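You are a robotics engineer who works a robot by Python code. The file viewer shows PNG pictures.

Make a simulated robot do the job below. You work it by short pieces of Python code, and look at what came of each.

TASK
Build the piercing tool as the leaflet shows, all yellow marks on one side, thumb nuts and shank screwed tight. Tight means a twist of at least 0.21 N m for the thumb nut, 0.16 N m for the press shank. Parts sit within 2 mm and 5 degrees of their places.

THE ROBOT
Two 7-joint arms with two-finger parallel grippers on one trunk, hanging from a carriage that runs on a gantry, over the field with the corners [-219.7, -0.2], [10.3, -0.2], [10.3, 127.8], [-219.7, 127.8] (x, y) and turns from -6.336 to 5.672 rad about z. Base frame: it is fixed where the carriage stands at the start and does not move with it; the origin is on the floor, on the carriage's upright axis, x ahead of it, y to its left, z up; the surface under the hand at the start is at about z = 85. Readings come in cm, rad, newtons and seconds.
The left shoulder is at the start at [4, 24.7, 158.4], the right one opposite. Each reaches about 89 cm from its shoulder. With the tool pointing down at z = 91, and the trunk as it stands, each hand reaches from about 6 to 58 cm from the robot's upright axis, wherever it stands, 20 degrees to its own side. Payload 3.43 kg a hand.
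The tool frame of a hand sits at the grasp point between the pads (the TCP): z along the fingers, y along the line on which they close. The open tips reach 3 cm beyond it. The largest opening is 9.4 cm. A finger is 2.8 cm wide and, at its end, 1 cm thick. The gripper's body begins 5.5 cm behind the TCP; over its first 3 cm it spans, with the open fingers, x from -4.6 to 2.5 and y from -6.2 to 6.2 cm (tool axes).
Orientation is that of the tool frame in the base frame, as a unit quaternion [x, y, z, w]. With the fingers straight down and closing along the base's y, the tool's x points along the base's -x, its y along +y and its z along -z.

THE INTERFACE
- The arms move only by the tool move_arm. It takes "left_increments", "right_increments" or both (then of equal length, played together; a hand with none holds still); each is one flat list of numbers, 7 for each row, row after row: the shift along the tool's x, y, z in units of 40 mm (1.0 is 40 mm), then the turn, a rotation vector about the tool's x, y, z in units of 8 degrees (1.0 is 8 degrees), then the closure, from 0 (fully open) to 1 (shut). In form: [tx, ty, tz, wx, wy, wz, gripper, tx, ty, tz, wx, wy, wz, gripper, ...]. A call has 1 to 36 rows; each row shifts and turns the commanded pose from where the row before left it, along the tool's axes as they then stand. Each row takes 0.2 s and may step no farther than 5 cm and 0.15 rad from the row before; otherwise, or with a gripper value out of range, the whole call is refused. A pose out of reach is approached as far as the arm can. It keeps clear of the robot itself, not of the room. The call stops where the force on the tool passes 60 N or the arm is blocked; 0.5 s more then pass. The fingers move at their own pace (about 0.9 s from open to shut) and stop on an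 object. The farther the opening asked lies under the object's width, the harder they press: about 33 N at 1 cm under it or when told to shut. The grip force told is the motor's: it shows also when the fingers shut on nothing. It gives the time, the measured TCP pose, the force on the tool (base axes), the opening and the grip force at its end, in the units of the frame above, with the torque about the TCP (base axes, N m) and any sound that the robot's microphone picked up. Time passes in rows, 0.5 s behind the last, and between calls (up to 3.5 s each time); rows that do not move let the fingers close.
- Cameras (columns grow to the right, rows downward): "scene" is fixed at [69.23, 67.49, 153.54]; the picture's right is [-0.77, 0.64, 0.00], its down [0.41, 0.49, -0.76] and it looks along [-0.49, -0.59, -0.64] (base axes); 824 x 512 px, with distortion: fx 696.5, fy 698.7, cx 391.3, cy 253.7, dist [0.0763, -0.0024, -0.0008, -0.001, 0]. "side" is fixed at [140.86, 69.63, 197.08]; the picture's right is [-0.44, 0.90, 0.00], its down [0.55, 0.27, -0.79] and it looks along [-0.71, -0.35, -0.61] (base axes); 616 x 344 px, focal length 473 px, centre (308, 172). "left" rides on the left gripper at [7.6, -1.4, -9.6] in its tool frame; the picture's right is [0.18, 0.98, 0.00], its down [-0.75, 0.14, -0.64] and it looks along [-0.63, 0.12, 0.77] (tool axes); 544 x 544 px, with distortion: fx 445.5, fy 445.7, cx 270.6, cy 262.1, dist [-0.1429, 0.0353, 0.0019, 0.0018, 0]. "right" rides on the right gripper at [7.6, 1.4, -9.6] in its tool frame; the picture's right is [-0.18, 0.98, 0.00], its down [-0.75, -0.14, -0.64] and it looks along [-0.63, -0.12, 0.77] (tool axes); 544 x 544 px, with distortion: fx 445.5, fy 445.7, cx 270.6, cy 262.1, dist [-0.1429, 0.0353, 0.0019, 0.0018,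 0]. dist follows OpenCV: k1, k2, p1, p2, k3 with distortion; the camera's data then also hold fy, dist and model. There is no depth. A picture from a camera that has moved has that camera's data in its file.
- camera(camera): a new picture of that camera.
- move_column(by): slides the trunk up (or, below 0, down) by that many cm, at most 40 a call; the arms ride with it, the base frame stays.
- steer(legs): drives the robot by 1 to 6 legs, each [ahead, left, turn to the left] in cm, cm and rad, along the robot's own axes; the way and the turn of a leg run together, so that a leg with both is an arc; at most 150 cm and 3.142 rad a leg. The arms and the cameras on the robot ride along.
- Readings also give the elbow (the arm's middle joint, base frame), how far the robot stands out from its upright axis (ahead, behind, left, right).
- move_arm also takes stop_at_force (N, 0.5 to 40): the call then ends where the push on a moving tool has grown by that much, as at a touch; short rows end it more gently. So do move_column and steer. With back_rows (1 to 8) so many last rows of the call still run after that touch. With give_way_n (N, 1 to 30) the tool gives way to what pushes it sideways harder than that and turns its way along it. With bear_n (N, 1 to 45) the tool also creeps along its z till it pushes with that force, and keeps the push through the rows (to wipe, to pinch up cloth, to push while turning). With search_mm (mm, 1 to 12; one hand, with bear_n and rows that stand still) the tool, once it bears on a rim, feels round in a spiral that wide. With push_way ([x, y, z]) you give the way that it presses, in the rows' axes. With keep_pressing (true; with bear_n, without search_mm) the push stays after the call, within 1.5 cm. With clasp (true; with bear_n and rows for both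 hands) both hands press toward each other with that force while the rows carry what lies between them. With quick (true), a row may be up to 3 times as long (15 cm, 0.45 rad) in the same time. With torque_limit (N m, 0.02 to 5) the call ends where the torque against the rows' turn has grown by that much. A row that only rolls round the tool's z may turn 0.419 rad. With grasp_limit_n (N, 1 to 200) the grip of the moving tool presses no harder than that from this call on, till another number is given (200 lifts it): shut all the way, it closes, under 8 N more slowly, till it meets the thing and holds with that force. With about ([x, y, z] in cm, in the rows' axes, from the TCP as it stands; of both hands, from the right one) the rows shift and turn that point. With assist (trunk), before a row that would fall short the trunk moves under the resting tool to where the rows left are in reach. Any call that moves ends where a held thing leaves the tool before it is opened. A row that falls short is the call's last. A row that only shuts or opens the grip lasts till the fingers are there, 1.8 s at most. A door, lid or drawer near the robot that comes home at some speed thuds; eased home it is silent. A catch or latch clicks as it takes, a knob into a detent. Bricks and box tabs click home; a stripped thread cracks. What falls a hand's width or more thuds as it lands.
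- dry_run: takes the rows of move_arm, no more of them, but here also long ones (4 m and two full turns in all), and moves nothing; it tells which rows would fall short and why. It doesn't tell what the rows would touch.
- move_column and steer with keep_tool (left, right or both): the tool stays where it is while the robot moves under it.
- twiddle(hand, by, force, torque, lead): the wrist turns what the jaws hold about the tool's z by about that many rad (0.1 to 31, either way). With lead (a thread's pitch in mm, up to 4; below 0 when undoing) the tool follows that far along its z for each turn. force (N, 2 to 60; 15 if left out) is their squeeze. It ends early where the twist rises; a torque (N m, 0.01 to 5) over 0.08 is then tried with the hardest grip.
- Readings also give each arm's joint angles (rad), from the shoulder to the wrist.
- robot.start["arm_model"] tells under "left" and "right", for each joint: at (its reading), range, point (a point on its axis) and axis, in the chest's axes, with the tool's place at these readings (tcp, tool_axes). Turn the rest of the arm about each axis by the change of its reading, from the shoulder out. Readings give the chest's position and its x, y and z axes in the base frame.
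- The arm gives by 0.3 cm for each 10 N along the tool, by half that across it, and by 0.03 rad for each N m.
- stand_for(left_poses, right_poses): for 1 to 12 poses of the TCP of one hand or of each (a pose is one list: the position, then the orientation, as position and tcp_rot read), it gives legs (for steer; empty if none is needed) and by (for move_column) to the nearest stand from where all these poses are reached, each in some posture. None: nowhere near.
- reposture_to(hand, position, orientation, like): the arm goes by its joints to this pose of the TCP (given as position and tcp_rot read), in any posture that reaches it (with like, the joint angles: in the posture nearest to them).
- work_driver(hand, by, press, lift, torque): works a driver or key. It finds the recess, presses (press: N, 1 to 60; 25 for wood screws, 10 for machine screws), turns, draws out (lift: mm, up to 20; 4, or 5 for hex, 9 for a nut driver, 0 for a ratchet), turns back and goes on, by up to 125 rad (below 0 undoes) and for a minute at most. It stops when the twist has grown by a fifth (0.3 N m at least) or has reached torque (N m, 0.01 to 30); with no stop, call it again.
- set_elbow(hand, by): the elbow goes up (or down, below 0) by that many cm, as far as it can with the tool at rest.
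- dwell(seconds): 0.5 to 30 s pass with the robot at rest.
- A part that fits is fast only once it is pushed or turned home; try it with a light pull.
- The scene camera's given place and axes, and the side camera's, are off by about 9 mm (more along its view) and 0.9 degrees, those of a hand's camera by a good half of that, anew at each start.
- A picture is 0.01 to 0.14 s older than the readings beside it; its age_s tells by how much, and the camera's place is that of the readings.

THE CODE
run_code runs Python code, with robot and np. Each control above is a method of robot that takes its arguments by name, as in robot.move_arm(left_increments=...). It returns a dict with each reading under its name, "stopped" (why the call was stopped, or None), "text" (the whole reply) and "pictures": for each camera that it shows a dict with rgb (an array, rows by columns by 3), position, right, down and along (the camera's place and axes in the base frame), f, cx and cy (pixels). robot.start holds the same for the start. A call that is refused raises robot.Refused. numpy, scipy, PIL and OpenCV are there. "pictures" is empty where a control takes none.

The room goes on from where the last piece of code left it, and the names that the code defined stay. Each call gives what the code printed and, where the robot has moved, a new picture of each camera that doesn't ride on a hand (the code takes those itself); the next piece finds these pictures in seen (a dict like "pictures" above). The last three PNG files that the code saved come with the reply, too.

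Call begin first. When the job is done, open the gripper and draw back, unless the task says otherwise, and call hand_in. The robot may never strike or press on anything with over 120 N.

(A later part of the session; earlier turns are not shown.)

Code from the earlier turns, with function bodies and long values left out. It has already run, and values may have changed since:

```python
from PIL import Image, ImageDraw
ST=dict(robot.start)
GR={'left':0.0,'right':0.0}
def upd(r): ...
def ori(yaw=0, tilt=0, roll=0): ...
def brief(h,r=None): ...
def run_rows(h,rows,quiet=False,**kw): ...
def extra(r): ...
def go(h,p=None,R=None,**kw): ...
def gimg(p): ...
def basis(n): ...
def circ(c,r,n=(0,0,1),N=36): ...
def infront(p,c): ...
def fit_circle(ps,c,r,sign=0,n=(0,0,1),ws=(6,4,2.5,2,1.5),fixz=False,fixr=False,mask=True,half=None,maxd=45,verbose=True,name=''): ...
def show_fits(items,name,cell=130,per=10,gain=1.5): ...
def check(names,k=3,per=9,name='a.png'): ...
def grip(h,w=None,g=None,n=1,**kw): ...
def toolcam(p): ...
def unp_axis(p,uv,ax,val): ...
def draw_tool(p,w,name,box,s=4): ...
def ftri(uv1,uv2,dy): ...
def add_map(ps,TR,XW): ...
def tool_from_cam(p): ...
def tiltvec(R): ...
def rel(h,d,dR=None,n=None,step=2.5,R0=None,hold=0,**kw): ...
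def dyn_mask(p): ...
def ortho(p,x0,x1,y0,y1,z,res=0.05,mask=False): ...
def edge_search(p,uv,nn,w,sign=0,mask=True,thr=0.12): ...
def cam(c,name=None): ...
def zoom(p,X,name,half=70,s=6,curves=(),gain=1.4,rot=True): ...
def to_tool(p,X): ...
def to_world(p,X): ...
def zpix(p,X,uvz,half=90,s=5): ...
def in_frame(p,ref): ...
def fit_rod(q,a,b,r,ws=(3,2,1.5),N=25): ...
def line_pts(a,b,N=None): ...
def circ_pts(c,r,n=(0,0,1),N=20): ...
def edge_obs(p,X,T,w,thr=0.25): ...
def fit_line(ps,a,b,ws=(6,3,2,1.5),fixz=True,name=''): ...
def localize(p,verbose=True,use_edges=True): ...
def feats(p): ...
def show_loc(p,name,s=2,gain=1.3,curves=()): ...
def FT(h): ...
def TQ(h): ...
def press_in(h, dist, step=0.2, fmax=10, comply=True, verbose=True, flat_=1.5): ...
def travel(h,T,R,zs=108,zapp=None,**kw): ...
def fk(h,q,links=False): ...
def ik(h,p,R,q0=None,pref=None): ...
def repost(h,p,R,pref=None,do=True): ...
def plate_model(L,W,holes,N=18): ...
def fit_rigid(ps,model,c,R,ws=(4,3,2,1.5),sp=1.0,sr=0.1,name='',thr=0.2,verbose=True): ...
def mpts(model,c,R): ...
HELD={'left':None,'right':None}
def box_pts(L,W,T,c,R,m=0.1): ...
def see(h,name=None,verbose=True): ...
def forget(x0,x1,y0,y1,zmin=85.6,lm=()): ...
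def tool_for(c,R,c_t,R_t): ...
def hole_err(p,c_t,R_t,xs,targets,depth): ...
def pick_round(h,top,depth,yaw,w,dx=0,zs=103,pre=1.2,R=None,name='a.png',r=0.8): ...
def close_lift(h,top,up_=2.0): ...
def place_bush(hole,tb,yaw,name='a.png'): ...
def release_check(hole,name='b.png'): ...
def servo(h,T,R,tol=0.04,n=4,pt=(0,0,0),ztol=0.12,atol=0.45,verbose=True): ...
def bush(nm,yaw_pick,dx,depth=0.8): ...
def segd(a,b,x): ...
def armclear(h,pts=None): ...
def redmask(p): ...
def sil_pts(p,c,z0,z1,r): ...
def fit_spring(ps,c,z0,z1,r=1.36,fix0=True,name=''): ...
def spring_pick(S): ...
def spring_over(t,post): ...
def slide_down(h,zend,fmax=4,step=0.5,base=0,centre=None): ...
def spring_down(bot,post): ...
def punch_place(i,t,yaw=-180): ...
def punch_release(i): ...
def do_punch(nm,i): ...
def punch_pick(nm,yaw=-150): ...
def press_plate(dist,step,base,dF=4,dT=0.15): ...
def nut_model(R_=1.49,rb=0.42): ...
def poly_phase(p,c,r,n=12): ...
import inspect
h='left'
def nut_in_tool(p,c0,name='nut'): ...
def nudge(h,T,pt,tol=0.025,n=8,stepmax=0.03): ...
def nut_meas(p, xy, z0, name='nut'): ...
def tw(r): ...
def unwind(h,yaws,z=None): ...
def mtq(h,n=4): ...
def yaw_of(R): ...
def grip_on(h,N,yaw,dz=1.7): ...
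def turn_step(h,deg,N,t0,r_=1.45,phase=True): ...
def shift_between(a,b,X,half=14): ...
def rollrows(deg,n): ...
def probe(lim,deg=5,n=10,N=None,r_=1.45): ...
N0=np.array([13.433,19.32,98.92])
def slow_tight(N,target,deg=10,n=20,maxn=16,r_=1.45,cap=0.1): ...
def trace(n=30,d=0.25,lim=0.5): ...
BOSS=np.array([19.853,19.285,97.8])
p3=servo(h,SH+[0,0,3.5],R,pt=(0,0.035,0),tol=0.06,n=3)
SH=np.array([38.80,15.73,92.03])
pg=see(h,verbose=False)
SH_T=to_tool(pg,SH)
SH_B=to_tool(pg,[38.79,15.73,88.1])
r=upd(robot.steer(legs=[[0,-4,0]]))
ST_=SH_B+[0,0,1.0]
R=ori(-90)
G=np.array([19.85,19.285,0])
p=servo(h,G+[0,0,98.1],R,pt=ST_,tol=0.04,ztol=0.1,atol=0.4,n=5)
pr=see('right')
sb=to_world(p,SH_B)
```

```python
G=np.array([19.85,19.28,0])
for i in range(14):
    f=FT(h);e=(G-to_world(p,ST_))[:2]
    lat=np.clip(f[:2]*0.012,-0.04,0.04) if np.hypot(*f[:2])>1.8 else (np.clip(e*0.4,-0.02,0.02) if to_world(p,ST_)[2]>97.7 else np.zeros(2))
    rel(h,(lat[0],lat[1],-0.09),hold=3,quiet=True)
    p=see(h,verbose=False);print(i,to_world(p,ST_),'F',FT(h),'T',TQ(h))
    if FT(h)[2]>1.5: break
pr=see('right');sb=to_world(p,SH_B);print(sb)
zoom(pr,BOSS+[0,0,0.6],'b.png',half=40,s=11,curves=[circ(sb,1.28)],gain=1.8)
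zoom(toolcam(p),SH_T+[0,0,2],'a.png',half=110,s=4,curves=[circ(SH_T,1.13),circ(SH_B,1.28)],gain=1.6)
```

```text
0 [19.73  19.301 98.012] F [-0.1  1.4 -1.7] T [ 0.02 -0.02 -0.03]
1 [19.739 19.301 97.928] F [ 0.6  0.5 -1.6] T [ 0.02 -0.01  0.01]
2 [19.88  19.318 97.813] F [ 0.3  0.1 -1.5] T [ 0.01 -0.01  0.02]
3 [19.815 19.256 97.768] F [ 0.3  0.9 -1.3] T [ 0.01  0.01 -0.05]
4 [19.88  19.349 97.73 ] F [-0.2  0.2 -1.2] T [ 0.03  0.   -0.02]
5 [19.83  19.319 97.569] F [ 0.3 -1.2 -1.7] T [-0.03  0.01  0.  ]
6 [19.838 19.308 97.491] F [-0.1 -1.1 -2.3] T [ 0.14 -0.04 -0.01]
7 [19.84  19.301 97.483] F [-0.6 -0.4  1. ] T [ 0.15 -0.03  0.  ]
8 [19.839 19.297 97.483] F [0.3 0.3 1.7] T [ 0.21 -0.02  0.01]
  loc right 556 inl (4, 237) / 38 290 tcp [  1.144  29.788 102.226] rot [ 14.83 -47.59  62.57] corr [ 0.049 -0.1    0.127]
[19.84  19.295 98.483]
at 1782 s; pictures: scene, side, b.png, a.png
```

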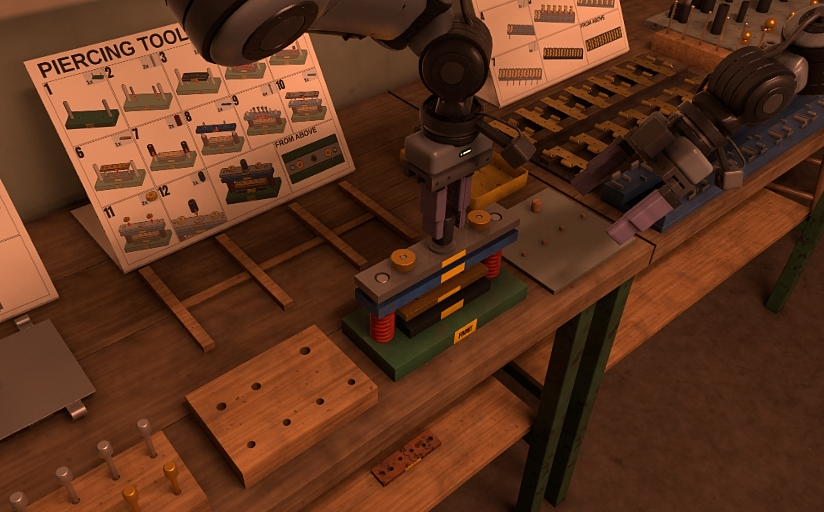

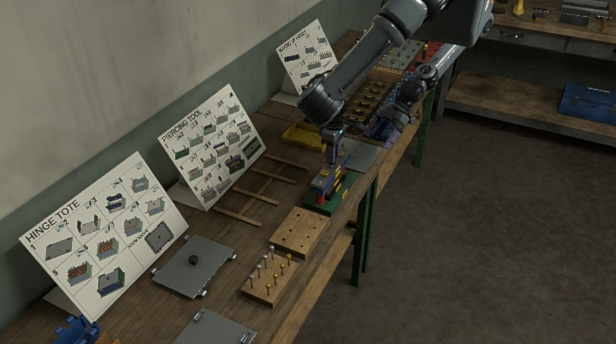

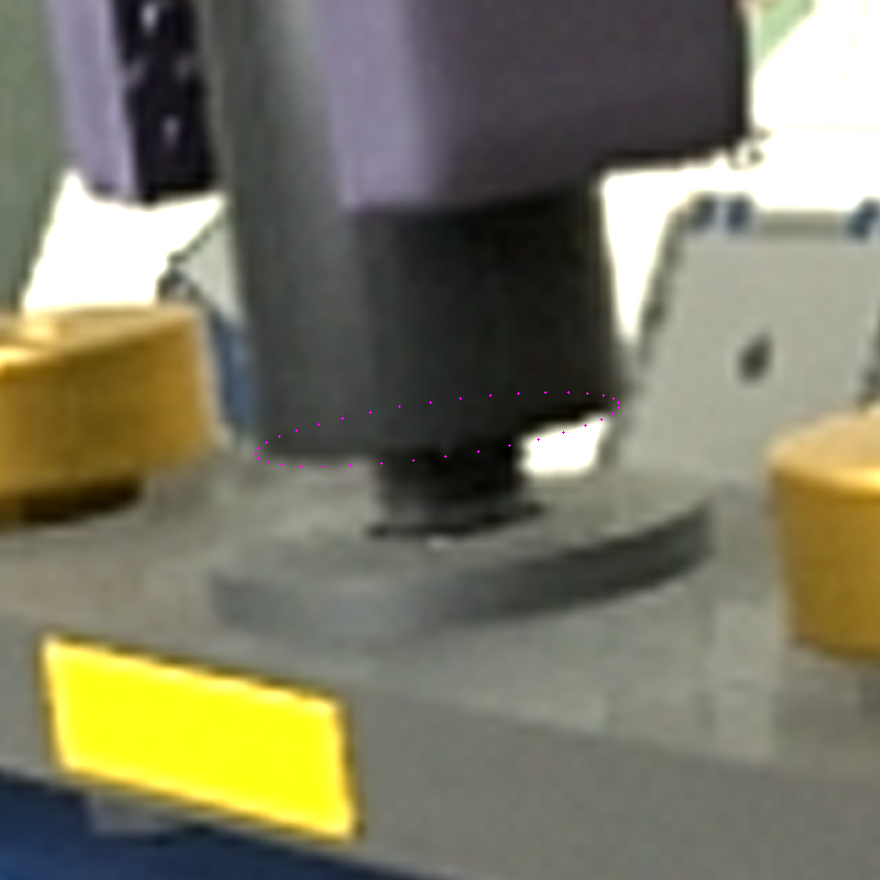

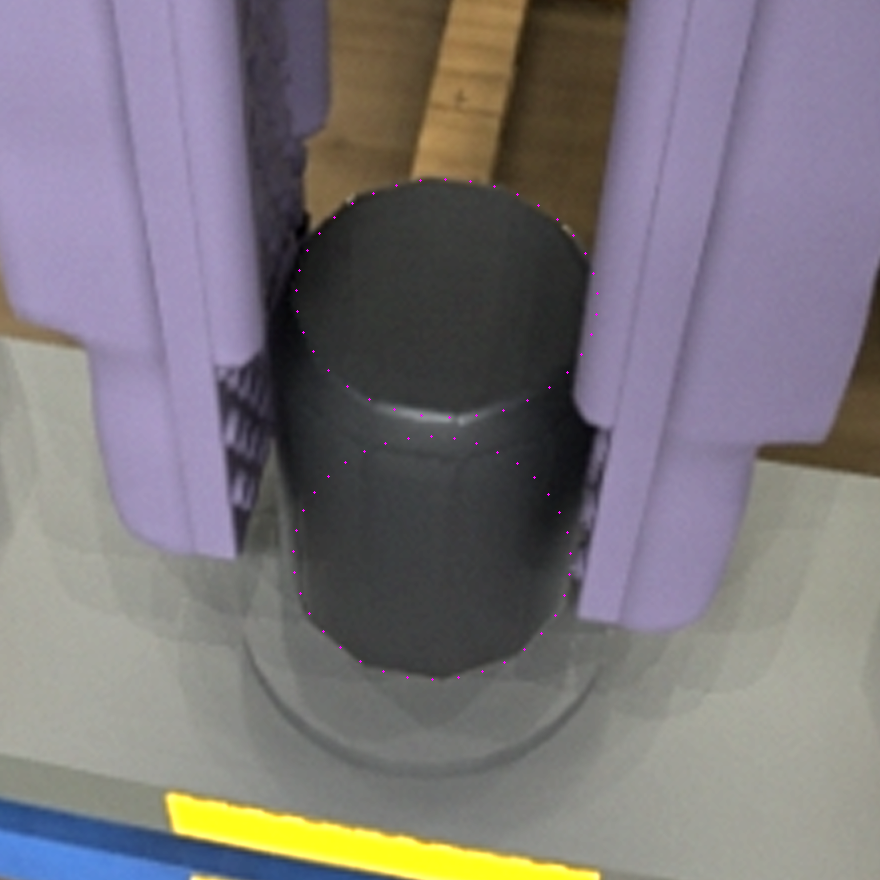

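```python
def screwrows(deg,n,pitch): return [[0,0,pitch*deg/360/n/4,0,0,deg/n/8,GR[h]]]*n
pr_a=pr
for i in range(5):
    r=run_rows(h,screwrows(40,10,0.175)+[[0]*6+[GR[h]]]*2,torque_limit=0.15,quiet=True)
    p=see(h,verbose=False);print('dir %.1f'%yaw_of(p['Rv']),'shoulder',to_world(p,SH_B),'F',FT(h),'T',TQ(h),'w',ST['left_grip_width'])
    if r['stopped']: break
pr=see('right');sb=to_world(p,SH_B)
zoom(pr,BOSS+[0,0,0.6],'b.png',half=40,s=11,curves=[circ(sb,1.28)],gain=1.8)
print(ST['left_joint angles'])
```

```text
dir -39.5 shoulder [19.839 19.252 98.451] F [0.5 1.2 3.3] T [ 0.   -0.01  0.05] w 2.58
dir -79.4 shoulder [19.858 19.288 98.489] F [-2.1 -0.8  6. ] T [ 0.01 -0.06  0.02] w 2.58
dir -119.6 shoulder [19.9   19.308 98.453] F [0.3 0.1 4. ] T [ 0.02 -0.03  0.03] w 2.58
dir -159.6 shoulder [19.876 19.311 98.431] F [-0.6 -2.4  2.6] T [0.04 0.   0.01] w 2.58
dir 160.5 shoulder [19.862 19.291 98.4  ] F [-1.4 -1.7  0.5] T [0.05 0.02 0.06] w 2.58
  loc right 562 inl (6, 229) / 35 296 tcp [  1.089  29.769 102.263] rot [ 14.81 -47.55  62.6 ] corr [ 0.079 -0.069  0.136]
[1.136, 0.503, -2.176, 1.799, -0.826, -0.543, -0.71]
at 1794 s; pictures: scene, side, b.png
```

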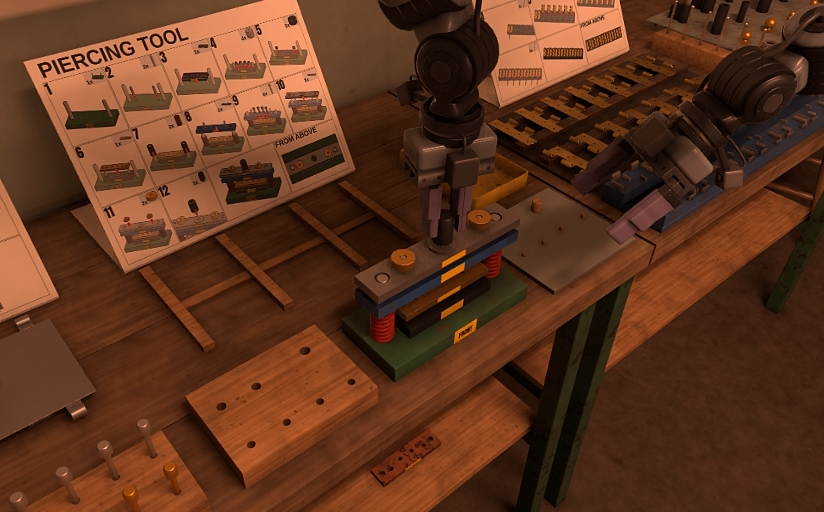

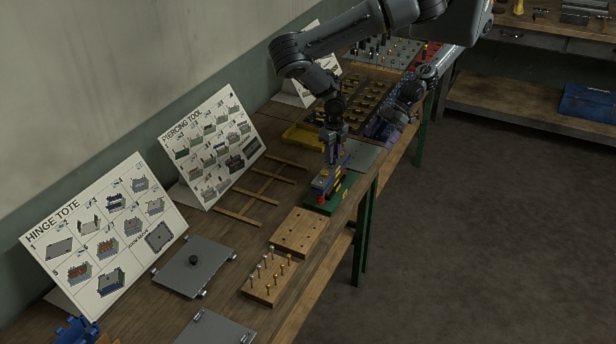

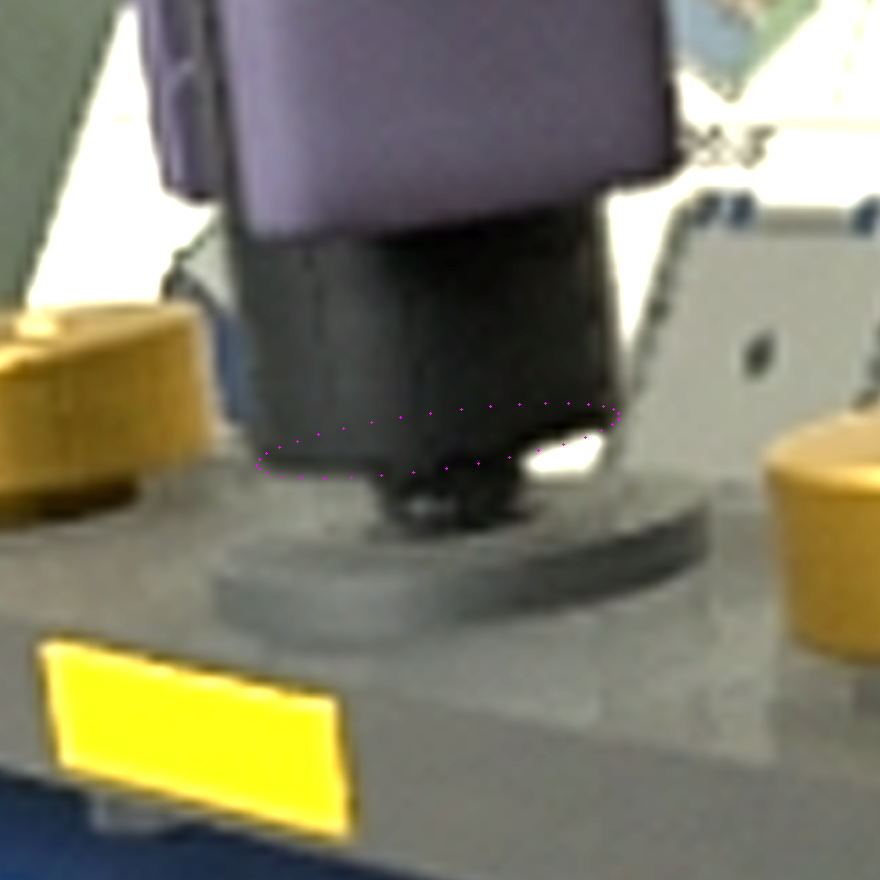

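```python
r=upd(robot.twiddle(hand='left',by=14,lead=1.75,force=15,torque=0.08));tw(r)
GR[h]=1-ST['left_grip_width']/9.4
p=see(h,'a.png');pr=see('right')
zoom(pr,BOSS+[0,0,0.6],'b.png',half=40,s=11,curves=[circ(BOSS+[0,0,0.2],1.28)],gain=1.8)
```

```text
['t: 1842.0', 'left_position: [19.74, 19.16, 102.48]', 'left_tcp_rot: [0.107, 0.994, 0.004, -0.003]', 'left_ft_force: [0.5, 0.5, 0.1]', 'left_mean force: [0.09, 0.02, -0.18]', 'left_wrist_torque: [0.01, 0.02, 0.02]', 'left_grip_width: 4.11', 'left_gripper_force: 0.1', 'left_joint angles: [1.019, 0.562, -2.014, 1.773, -0.899, -0.586, -2.248]', 'fingers rolled: 13.998', 'strokes: 6']
  loc left 563 inl (14, 94) / 17 121 tcp [ 19.801  19.252 102.511] rot [ 0.09  0.44 77.72] corr [0.007 0.077 0.036]
  loc right 564 inl (5, 229) / 33 285 tcp [  1.129  29.798 102.227] rot [ 14.82 -47.6   62.59] corr [ 0.079 -0.07   0.119]
at 1842 s; pictures: scene, side, a.png, b.png
```

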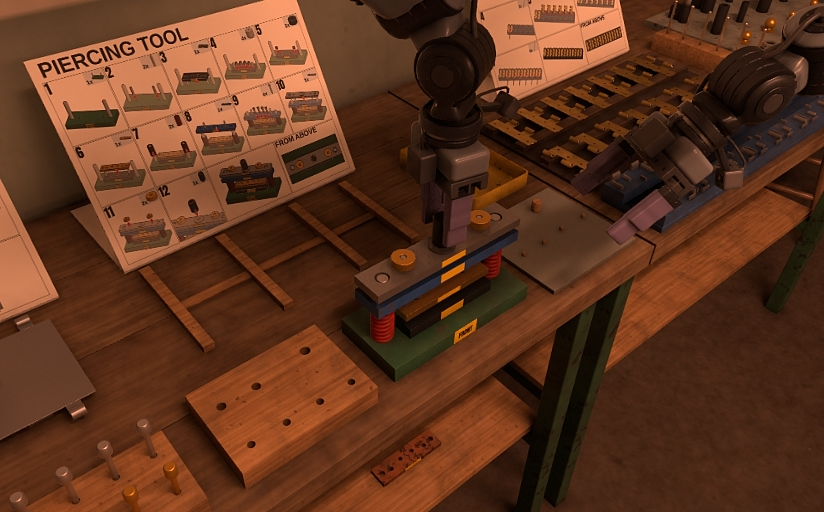

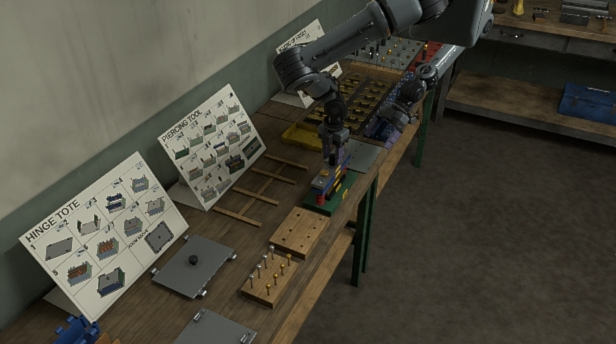

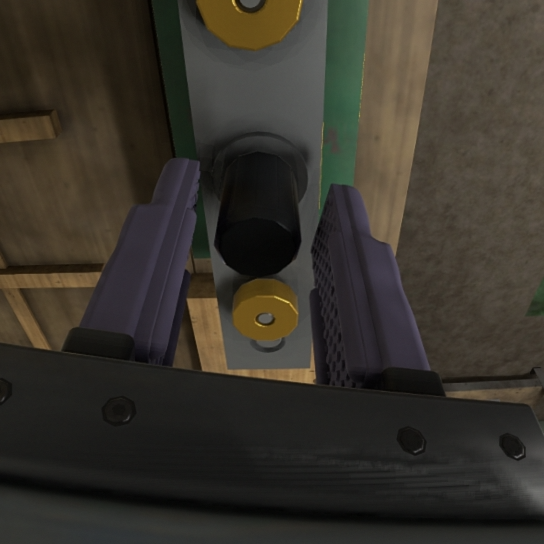

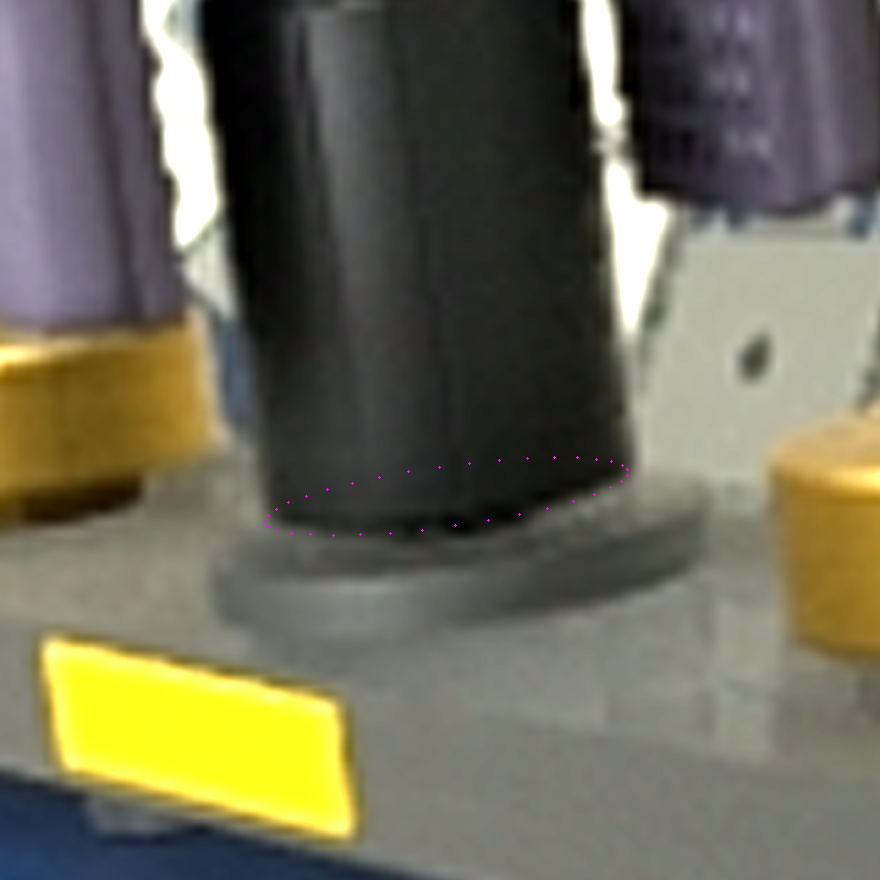

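```python
r=upd(robot.twiddle(hand='left',by=10,lead=1.75,force=15,torque=0.08));tw(r)
GR[h]=1-ST['left_grip_width']/9.4
p=see(h,'a.png');pr=see('right')
zoom(pr,BOSS+[0,0,0.6],'b.png',half=40,s=11,curves=[circ(BOSS,1.28)],gain=1.8)
```

```text
['t: 1883.4', 'left_position: [19.83, 19.33, 102.14]', 'left_tcp_rot: [0.824, -0.567, -0.006, -0.005]', 'left_ft_force: [0.1, -0.5, 0.1]', 'left_mean force: [0.15, -0.18, 0.06]', 'left_wrist_torque: [0.02, 0.01, 0.01]', 'left_grip_width: 4.11', 'left_gripper_force: 0.2', 'left_joint angles: [0.595, 0.642, -1.431, 1.726, -1.126, -0.787, -0.368]', 'fingers rolled: 7.051', 'strokes: 5', 'stopped: the twist at the wrist rose to the torque asked for']
  loc left 565 inl (0, 82) / 6 154 tcp [ 19.853  19.366 102.25 ] rot [   0.53    0.93 -158.96] corr [-0.014  0.04   0.073]
  loc right 566 inl (6, 217) / 36 278 tcp [  1.121  29.802 102.228] rot [ 14.82 -47.6   62.58] corr [ 0.081 -0.066  0.121]
at 1883 s; pictures: scene, side, a.png, b.png
```

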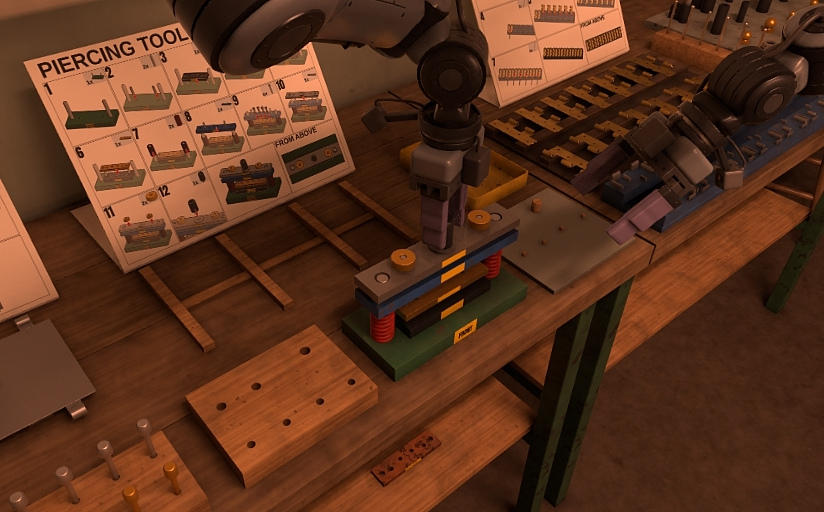

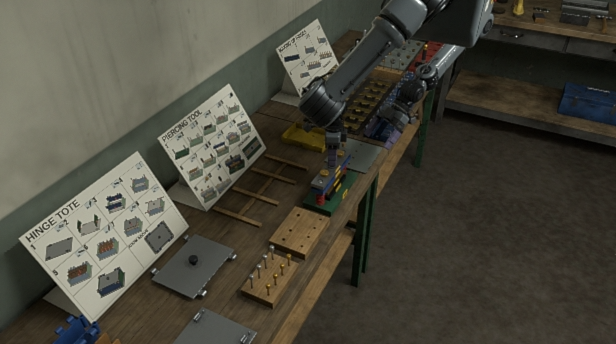

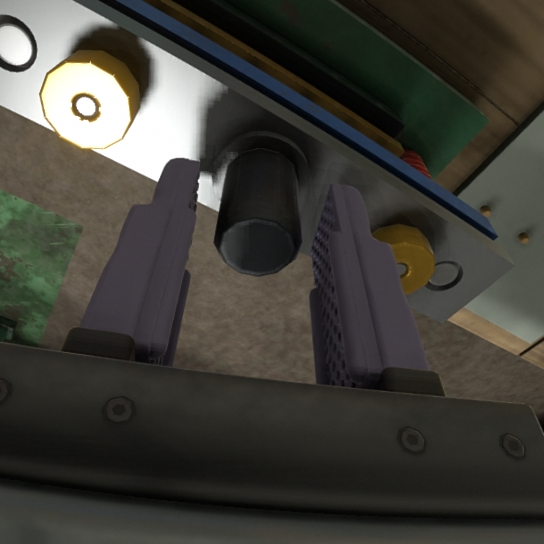

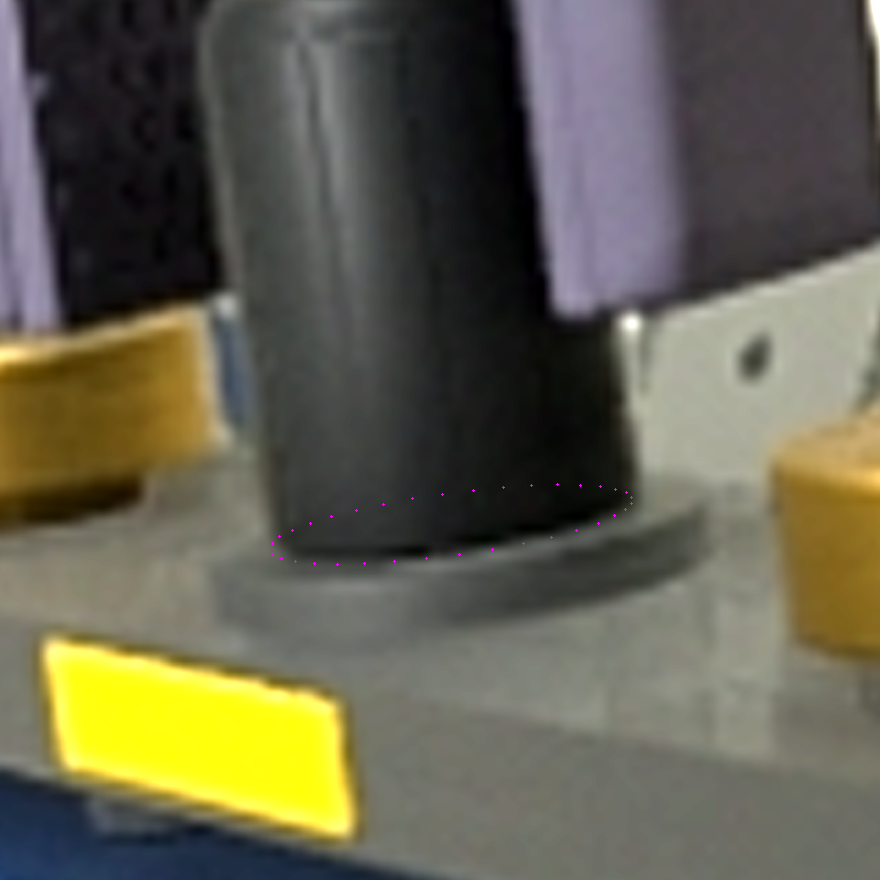

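```python
HELD[h]=None
grip(h,4.8,quiet=True)
rel(h,(0,0,3.2),step=0.6,quiet=True,stop_at_force=5)
unwind(h,[160,210,265])
p=see(h,'a.png')
SK=np.array([19.85,19.28,101.73])
ph=poly_phase(p,SK-[0,0,0.25],1.26)
fb=fit_circle([p],BOSS,1.28,name='bottom',half=-1,fixz=True,ws=(3,2,1.5))
zoom(p,SK-[0,0,1.5],'b.png',half=90,s=5,curves=[circ(SK,1.13),circ(BOSS,1.28),circ(SK-[0,0,0.3],1.28)],gain=1.8)
```

```text
[0.527, 0.648, -1.281, 1.815, -1.299, -0.857, 2.4]
  loc left 567 inl (30, 99) / 51 162 tcp [ 19.845  19.355 105.292] rot [-0.06 -0.14 -4.91] corr [-0.021  0.028  0.053]
  flat normal at 17.4 deg, across flats 2.399 [ 0.045 -0.034]
bottom c [19.887 19.265 97.8  ] dia 2.652 views 1 med 0.008
at 1892 s; pictures: scene, side, a.png, b.png
```

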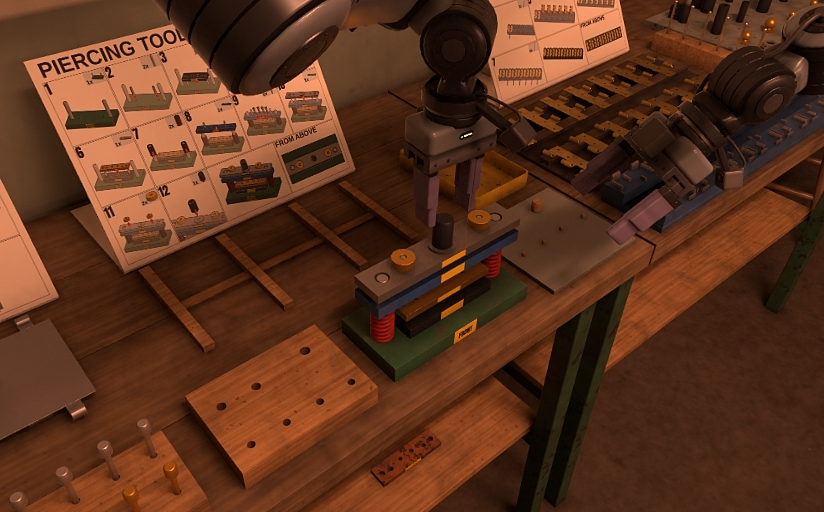

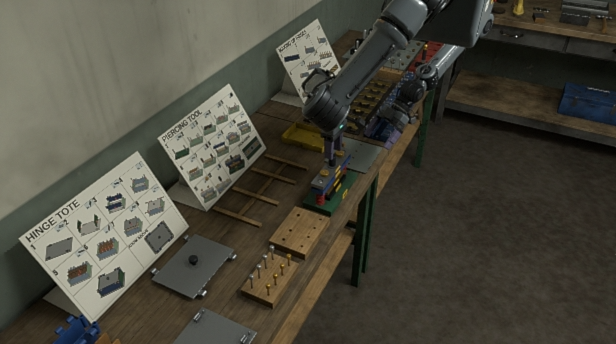

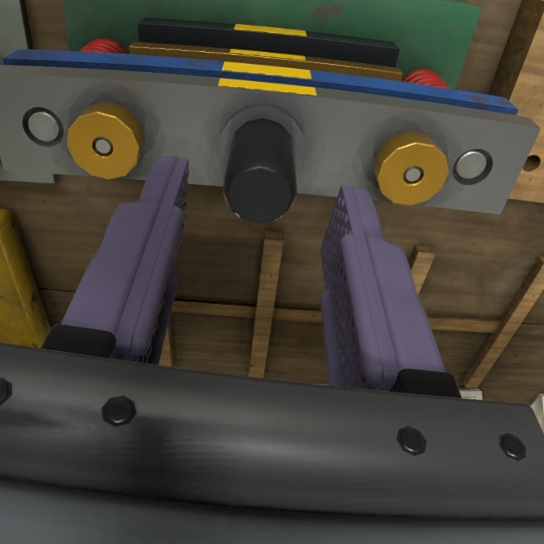

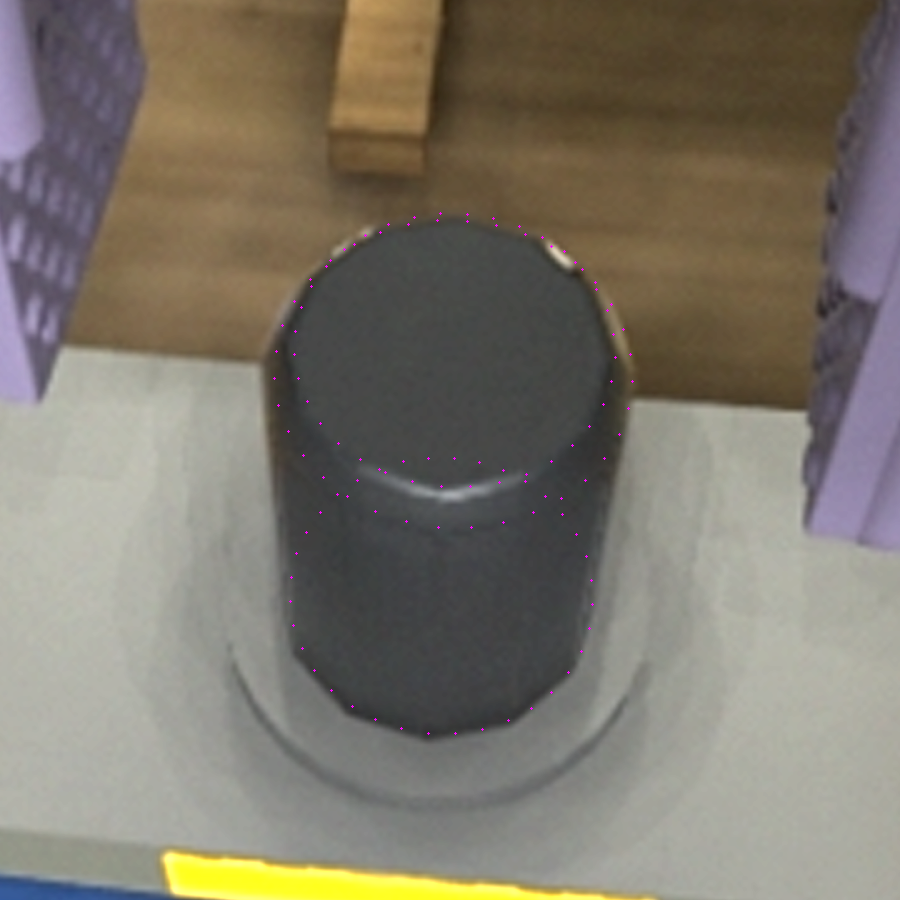

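```python
src=inspect.getsource(poly_phase).replace('def poly_phase(p,c,r,n=12)','def poly_near(p,c,r,n=12)').replace('@dv)>-0.1','@dv)<-0.3')
exec(src)
ph=poly_near(p,BOSS,1.27)
SK=np.array([19.865,19.29,101.72])
t0=grip_on(h,SK,-104,dz=0.55)
def slow_shank(target,deg=10,n=20,maxn=16):
    for i in range(maxn):
        f=FT(h)
        if np.abs(f).max()>2.5:
            rel(h,np.clip(np.array(f)*[0.012,0.012,0.02],-0.04,0.04)*(np.abs(f)>1.5),quiet=True,hold=1)
        tb=mtq(h,2)[0][2]
        r=run_rows(h,screwrows(deg,n,0.1),torque_limit=float(max(0.1,target-tb)),quiet=True)
        te=TQ(h)[2];t,f=mtq(h,2);p=see(h,verbose=False)
        print('dir %.1f'%yaw_of(p['Rv']),'Tz start %.2f end %.2f rest %.3f'%(tb,te,t[2]),'F',f.round(1),'w',ST[h+'_grip_width'],'z %.2f'%p['tcpv'][2],end='')
        try: poly_near(p,BOSS,1.27)
        except Exception: print()
        if r['stopped']: break
    return p
p=slow_shank(0.30)
Image.fromarray(p['rgb']).save('a.png')
```

```text
flat normal at 16.9 deg, across flats 2.606 [ 0.034 -0.007]
  part in tool [0.036 0.015 0.564]
  zero [0.025 0.015 0.003] [-0.45  -0.025  0.5  ]
left t 1898.2 pos [ 19.75  19.27 102.34] rot(deg) [  -0.13   -0.13 -104.13] F [-0.9, 1.0, -0.1] T [-0.01, 0.04, 0.02] w 2.6 gf 33.2 stop: None
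dir -23.6 Tz start 0.00 end 0.32 rest 0.240 F [-0.6  1.9  3.1] w 2.6 z 102.27  flat normal at 7.6 deg, across flats 2.566 [-0.014 -0.005]
   >> stopped in row 18 (left hand): the torque grew by the amount asked; the commanded pose is now the measured one
dir -31.8 Tz start 0.22 end 0.00 rest -0.005 F [-0.1 -0.7  0.8] w 2.6 z 102.29  flat normal at 29.6 deg, across flats 2.573 [ 0.001 -0.004]
at 1913 s; pictures: scene, side, a.png
```

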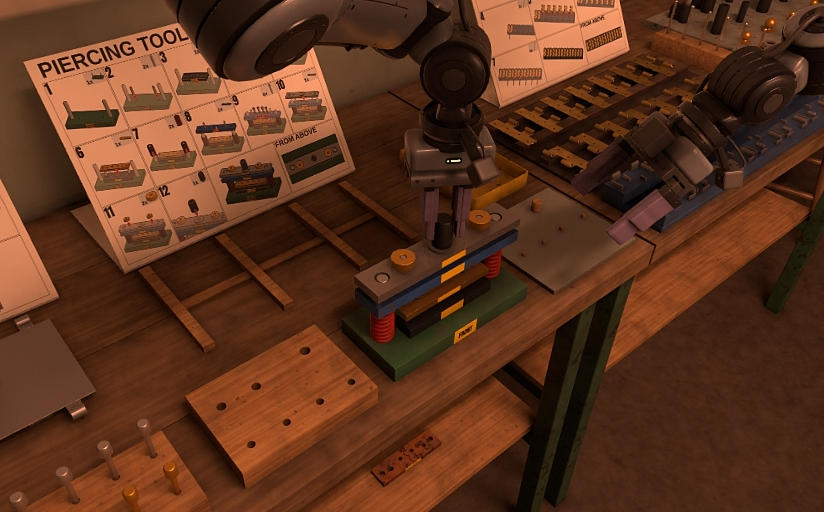

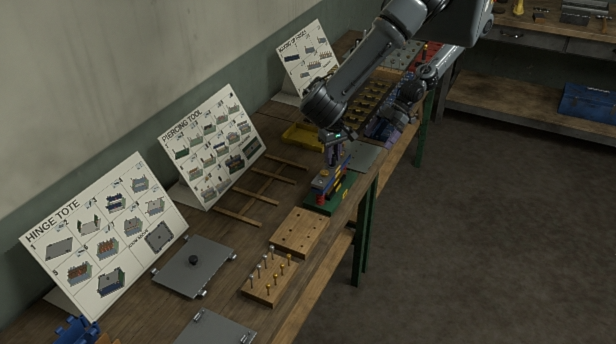

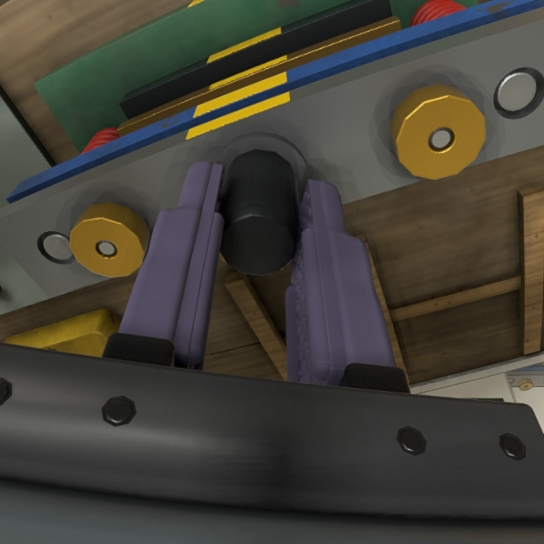

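```python
o=trace(10,0.25,0.36)
for i in range(6): print(mtq(h,1)[0][2],end=' ')
p=see(h,verbose=False);poly_near(p,BOSS,1.27)
```

```text
0 t 1913.4 cmd 0.25 dir -31.85 Tz 0.00 F [-1.1  0.1 -0.6]
1 t 1913.8 cmd 0.50 dir -31.85 Tz 0.33 F [1.3 0.1 0. ]
2 t 1914.1 cmd 0.75 dir -31.85 Tz 0.22 F [-0.3 -0.8  0.1]
3 t 1914.6 cmd 1.00 dir -32.20 Tz 0.42 F [-0.4  0.1  0.2]
0.36 0.35 0.38 0.36 0.36 0.34   flat normal at 0.5 deg, across flats 2.571 [0.015 0.002]
at 1918 s; pictures: scene, side
```

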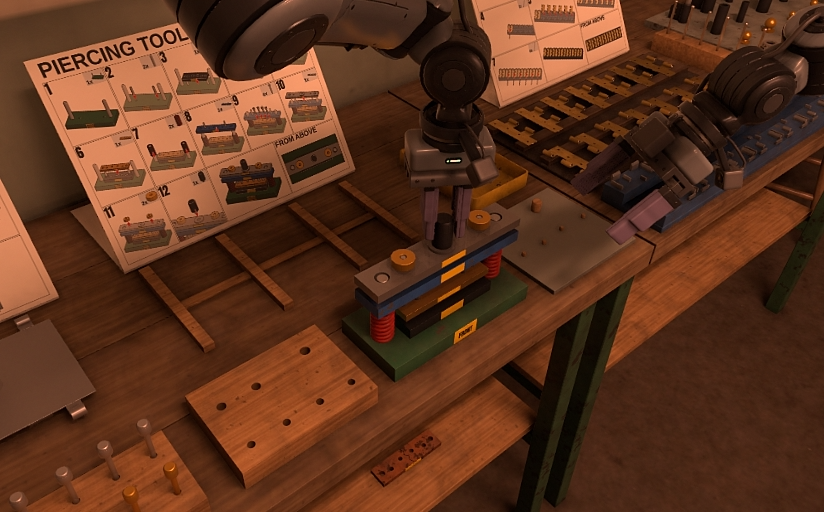

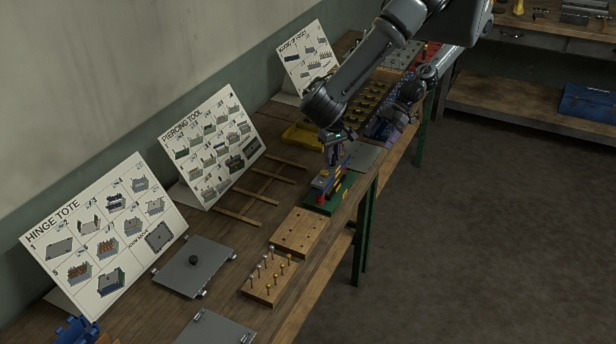

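```python
run_rows(h,rollrows(-0.5,2));print(mtq(h,2))
grip(h,4.2,n=1)
rel(h,(0,0,4.3),step=0.6,quiet=True,stop_at_force=5)
go(h,(19.85,19.3,106.6),ori(-100),quiet=True)
r=upd(robot.steer(legs=[[0,-6,0]]));extra(r);brief(h);brief('right')
go(h,(13.44,19.3,103.5),ori(-100),step=1.0,stop_at_force=4)
p=see(h,'a.png')
f=fit_circle([p],N0,1.47,fixz=True,half=1,name='nut0 rim')
ph=poly_phase(p,N0,1.45)
print(ST['left_joint angles'])
```

```text
left t 1918.1 pos [ 19.75  19.27 102.34] rot(deg) [   0.     -0.14 -122.2 ] F [-0.3, 0.2, 0.5] T [-0.02, 0.0, 0.08] w 2.6 gf 32.9 stop: None
(array([0.025, 0.01 , 0.035]), array([-0.25, -0.4 ,  0.15]))
left t 1919.9 pos [ 19.75  19.27 102.33] rot(deg) [   0.     -0.14 -122.2 ] F [-0.5, 0.6, -0.2] T [-0.02, 0.03, 0.01] w 4.22 gf 0.1 stop: None
left t 1924.7 pos [ 13.89  19.32 106.55] rot(deg) [  0.    -0.13 -99.98] F [-0.5, 0.4, -0.3] T [0.0, -0.02, 0.01] w 4.22 gf 0.0 stop: None
right t 1924.7 pos [ -4.91  29.86 102.1 ] rot(deg) [-10.92 -44.16 -26.11] F [0.1, -0.1, 1.1] T [-0.02, -0.01, 0.01] w 9.38 gf 0.0 stop: None
left t 1926.3 pos [ 13.36  19.5  103.5 ] rot(deg) [  0.    -0.13 -99.98] F [0.0, -0.2, 0.3] T [0.02, 0.01, -0.01] w 4.22 gf 0.0 stop: None
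  loc left 575 inl (43, 95) / 59 124 tcp [ 13.393  19.382 103.491] rot [ 0.12 -0.17 -9.95] corr [ 0.046 -0.032 -0.045]
nut0 rim c [13.41  19.325 98.92 ] dia 2.915 views 1 med 0.014
  flat normal at 17.7 deg, across flats 2.881 [-0.024  0.001]
[0.609, 0.639, -1.429, 1.77, -1.178, -0.813, 2.297]
at 1926 s; pictures: scene, side, a.png
```

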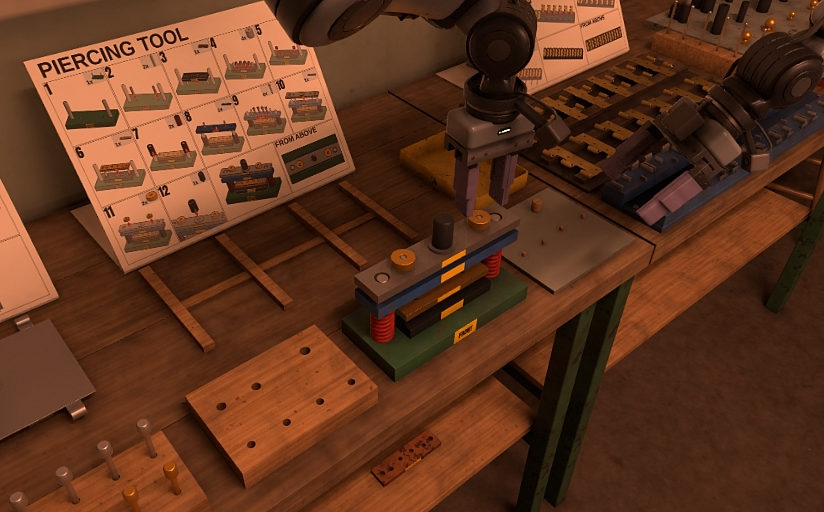

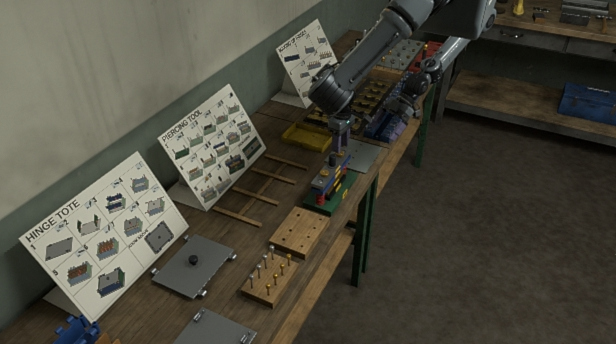

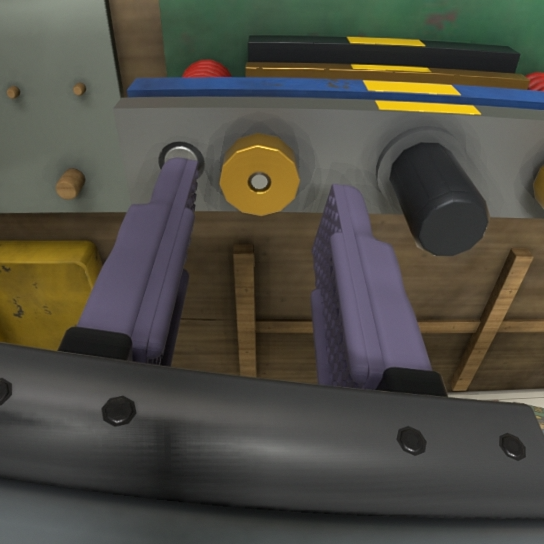

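```python
N0=np.array([13.425,19.32,98.92])
t0=grip_on(h,N0,-102.5)
p=see(h,verbose=False);poly_phase(p,N0,1.45)
o=trace(14,0.25,0.40)
for i in range(6): print(mtq(h,1)[0][2],end=' ')
p=see(h,verbose=False);poly_phase(p,N0,1.45)
```

```text
part in tool [0.02  0.058 1.669]
  zero [ 0.003 -0.005 -0.005] [ 0.1   -0.2   -0.075]
left t 1932.8 pos [ 13.4   19.39 100.67] rot(deg) [   0.13   -0.26 -102.43] F [-0.3, -0.7, -1.1] T [0.01, -0.03, 0.02] w 2.89 gf 33.0 stop: None
  flat normal at 17.4 deg, across flats 2.854 [-0.012 -0.03 ]
0 t 1933.1 cmd 0.25 dir -12.43 Tz -0.01 F [-0.3 -0.7  0.5]
1 t 1934.2 cmd 0.50 dir -12.82 Tz 0.17 F [ 1.9  2.4 -3.4]
2 t 1934.6 cmd 0.75 dir -12.82 Tz 0.20 F [ 0.8  2.1 -0.8]
3 t 1934.9 cmd 1.00 dir -12.91 Tz 0.19 F [1.6 1.3 0.3]
4 t 1935.4 cmd 1.25 dir -13.56 Tz 0.24 F [2.1 0.9 0.8]
5 t 1935.8 cmd 1.50 dir -13.65 Tz 0.16 F [ 1.   0.9 -3.3]
6 t 1936.2 cmd 1.75 dir -13.81 Tz 0.22 F [ 1.5  1.8 -0.4]
7 t 1936.4 cmd 2.00 dir -13.97 Tz 0.24 F [ 2.5  1.  -1. ]
8 t 1936.9 cmd 2.25 dir -14.38 Tz 0.26 F [ 1.5  0.  -3.6]
9 t 1937.2 cmd 2.50 dir -14.70 Tz 0.25 F [ 2.5  2.5 -0.1]
10 t 1937.5 cmd 2.75 dir -14.70 Tz 0.14 F [ 1.5  2.2 -0.8]
11 t 1938.2 cmd 3.00 dir -15.11 Tz 0.20 F [2.5 1.7 0.3]
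12 t 1938.5 cmd 3.25 dir -15.28 Tz 0.24 F [2.  2.2 0.3]
13 t 1938.9 cmd 3.50 dir -15.37 Tz 0.22 F [ 1.6  3.1 -0.3]
0.18 0.16 0.16 0.19 0.09 0.13   flat normal at 16.0 deg, across flats 2.862 [-0.006 -0.034]
at 1942 s; pictures: scene, side
```

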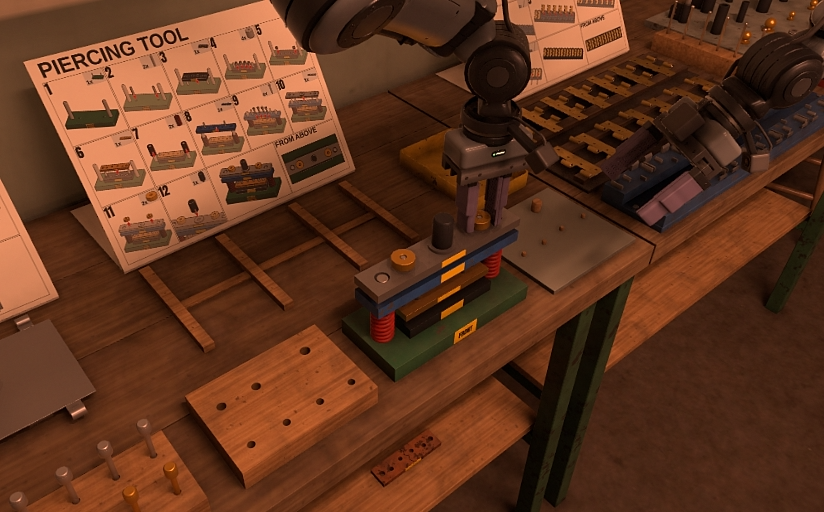

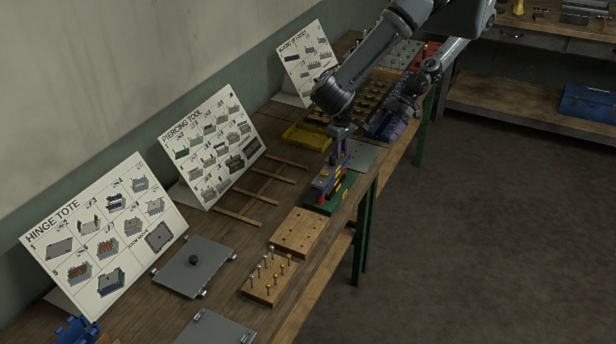

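```python
def slow2(N,deg=4,n=16,maxn=12,lim=0.52,restmin=0.27):
    for i in range(maxn):
        f=FT(h)
        if np.abs(f).max()>3:
            rel(h,np.clip(np.array(f)*[0.012,0.012,0.02],-0.04,0.04)*(np.abs(f)>1.5),quiet=True,hold=1)
        tb=mtq(h,2)[0][2]
        r=run_rows(h,rollrows(deg,n),torque_limit=float(max(0.12,lim-tb)),quiet=True)
        te=TQ(h)[2];t,f=mtq(h,4);p=see(h,verbose=False)
        print('dir %.1f'%yaw_of(p['Rv']),'Tz start %.2f end %.2f rest %.3f'%(tb,te,t[2]),'F',f.round(1),'w',ST[h+'_grip_width'],'z %.2f'%p['tcpv'][2],end='')
        poly_phase(p,N,1.45)
        if r['stopped'] or t[2]>restmin: break
    return p
p=slow2(N0)
Image.fromarray(p['rgb']).save('a.png')
```

```text
dir -19.8 Tz start 0.10 end 0.16 rest 0.125 F [2.  2.3 0.3] w 2.84 z 100.62  flat normal at 16.7 deg, across flats 2.884 [-0.011 -0.027]
dir -23.5 Tz start 0.11 end 0.14 rest 0.128 F [1.7 1.4 0.1] w 2.87 z 100.59  flat normal at 15.6 deg, across flats 2.874 [-0.036 -0.016]
dir -27.6 Tz start 0.11 end 0.17 rest 0.133 F [-0.9 -2.7  0. ] w 2.84 z 100.60  flat normal at 14.6 deg, across flats 2.876 [-0.01  -0.008]
dir -31.8 Tz start 0.12 end 0.15 rest 0.155 F [-0.2 -0.6  0.2] w 2.84 z 100.63  flat normal at 13.0 deg, across flats 2.868 [-0.011 -0.015]
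dir -35.9 Tz start 0.14 end 0.36 rest 0.165 F [-2.3  1.   0.1] w 2.84 z 100.60  flat normal at 9.9 deg, across flats 2.851 [ 0.002 -0.019]
dir -39.7 Tz start 0.14 end 0.35 rest 0.165 F [-0.  -0.2  0.5] w 2.84 z 100.60  flat normal at 7.5 deg, across flats 2.839 [-0.02  -0.025]
dir -43.5 Tz start 0.11 end 0.36 rest 0.318 F [ 0.  -0.3 -0.3] w 2.9 z 100.62  flat normal at 5.2 deg, across flats 2.845 [-0.002 -0.02 ]
at 1994 s; pictures: scene, side, a.png
```

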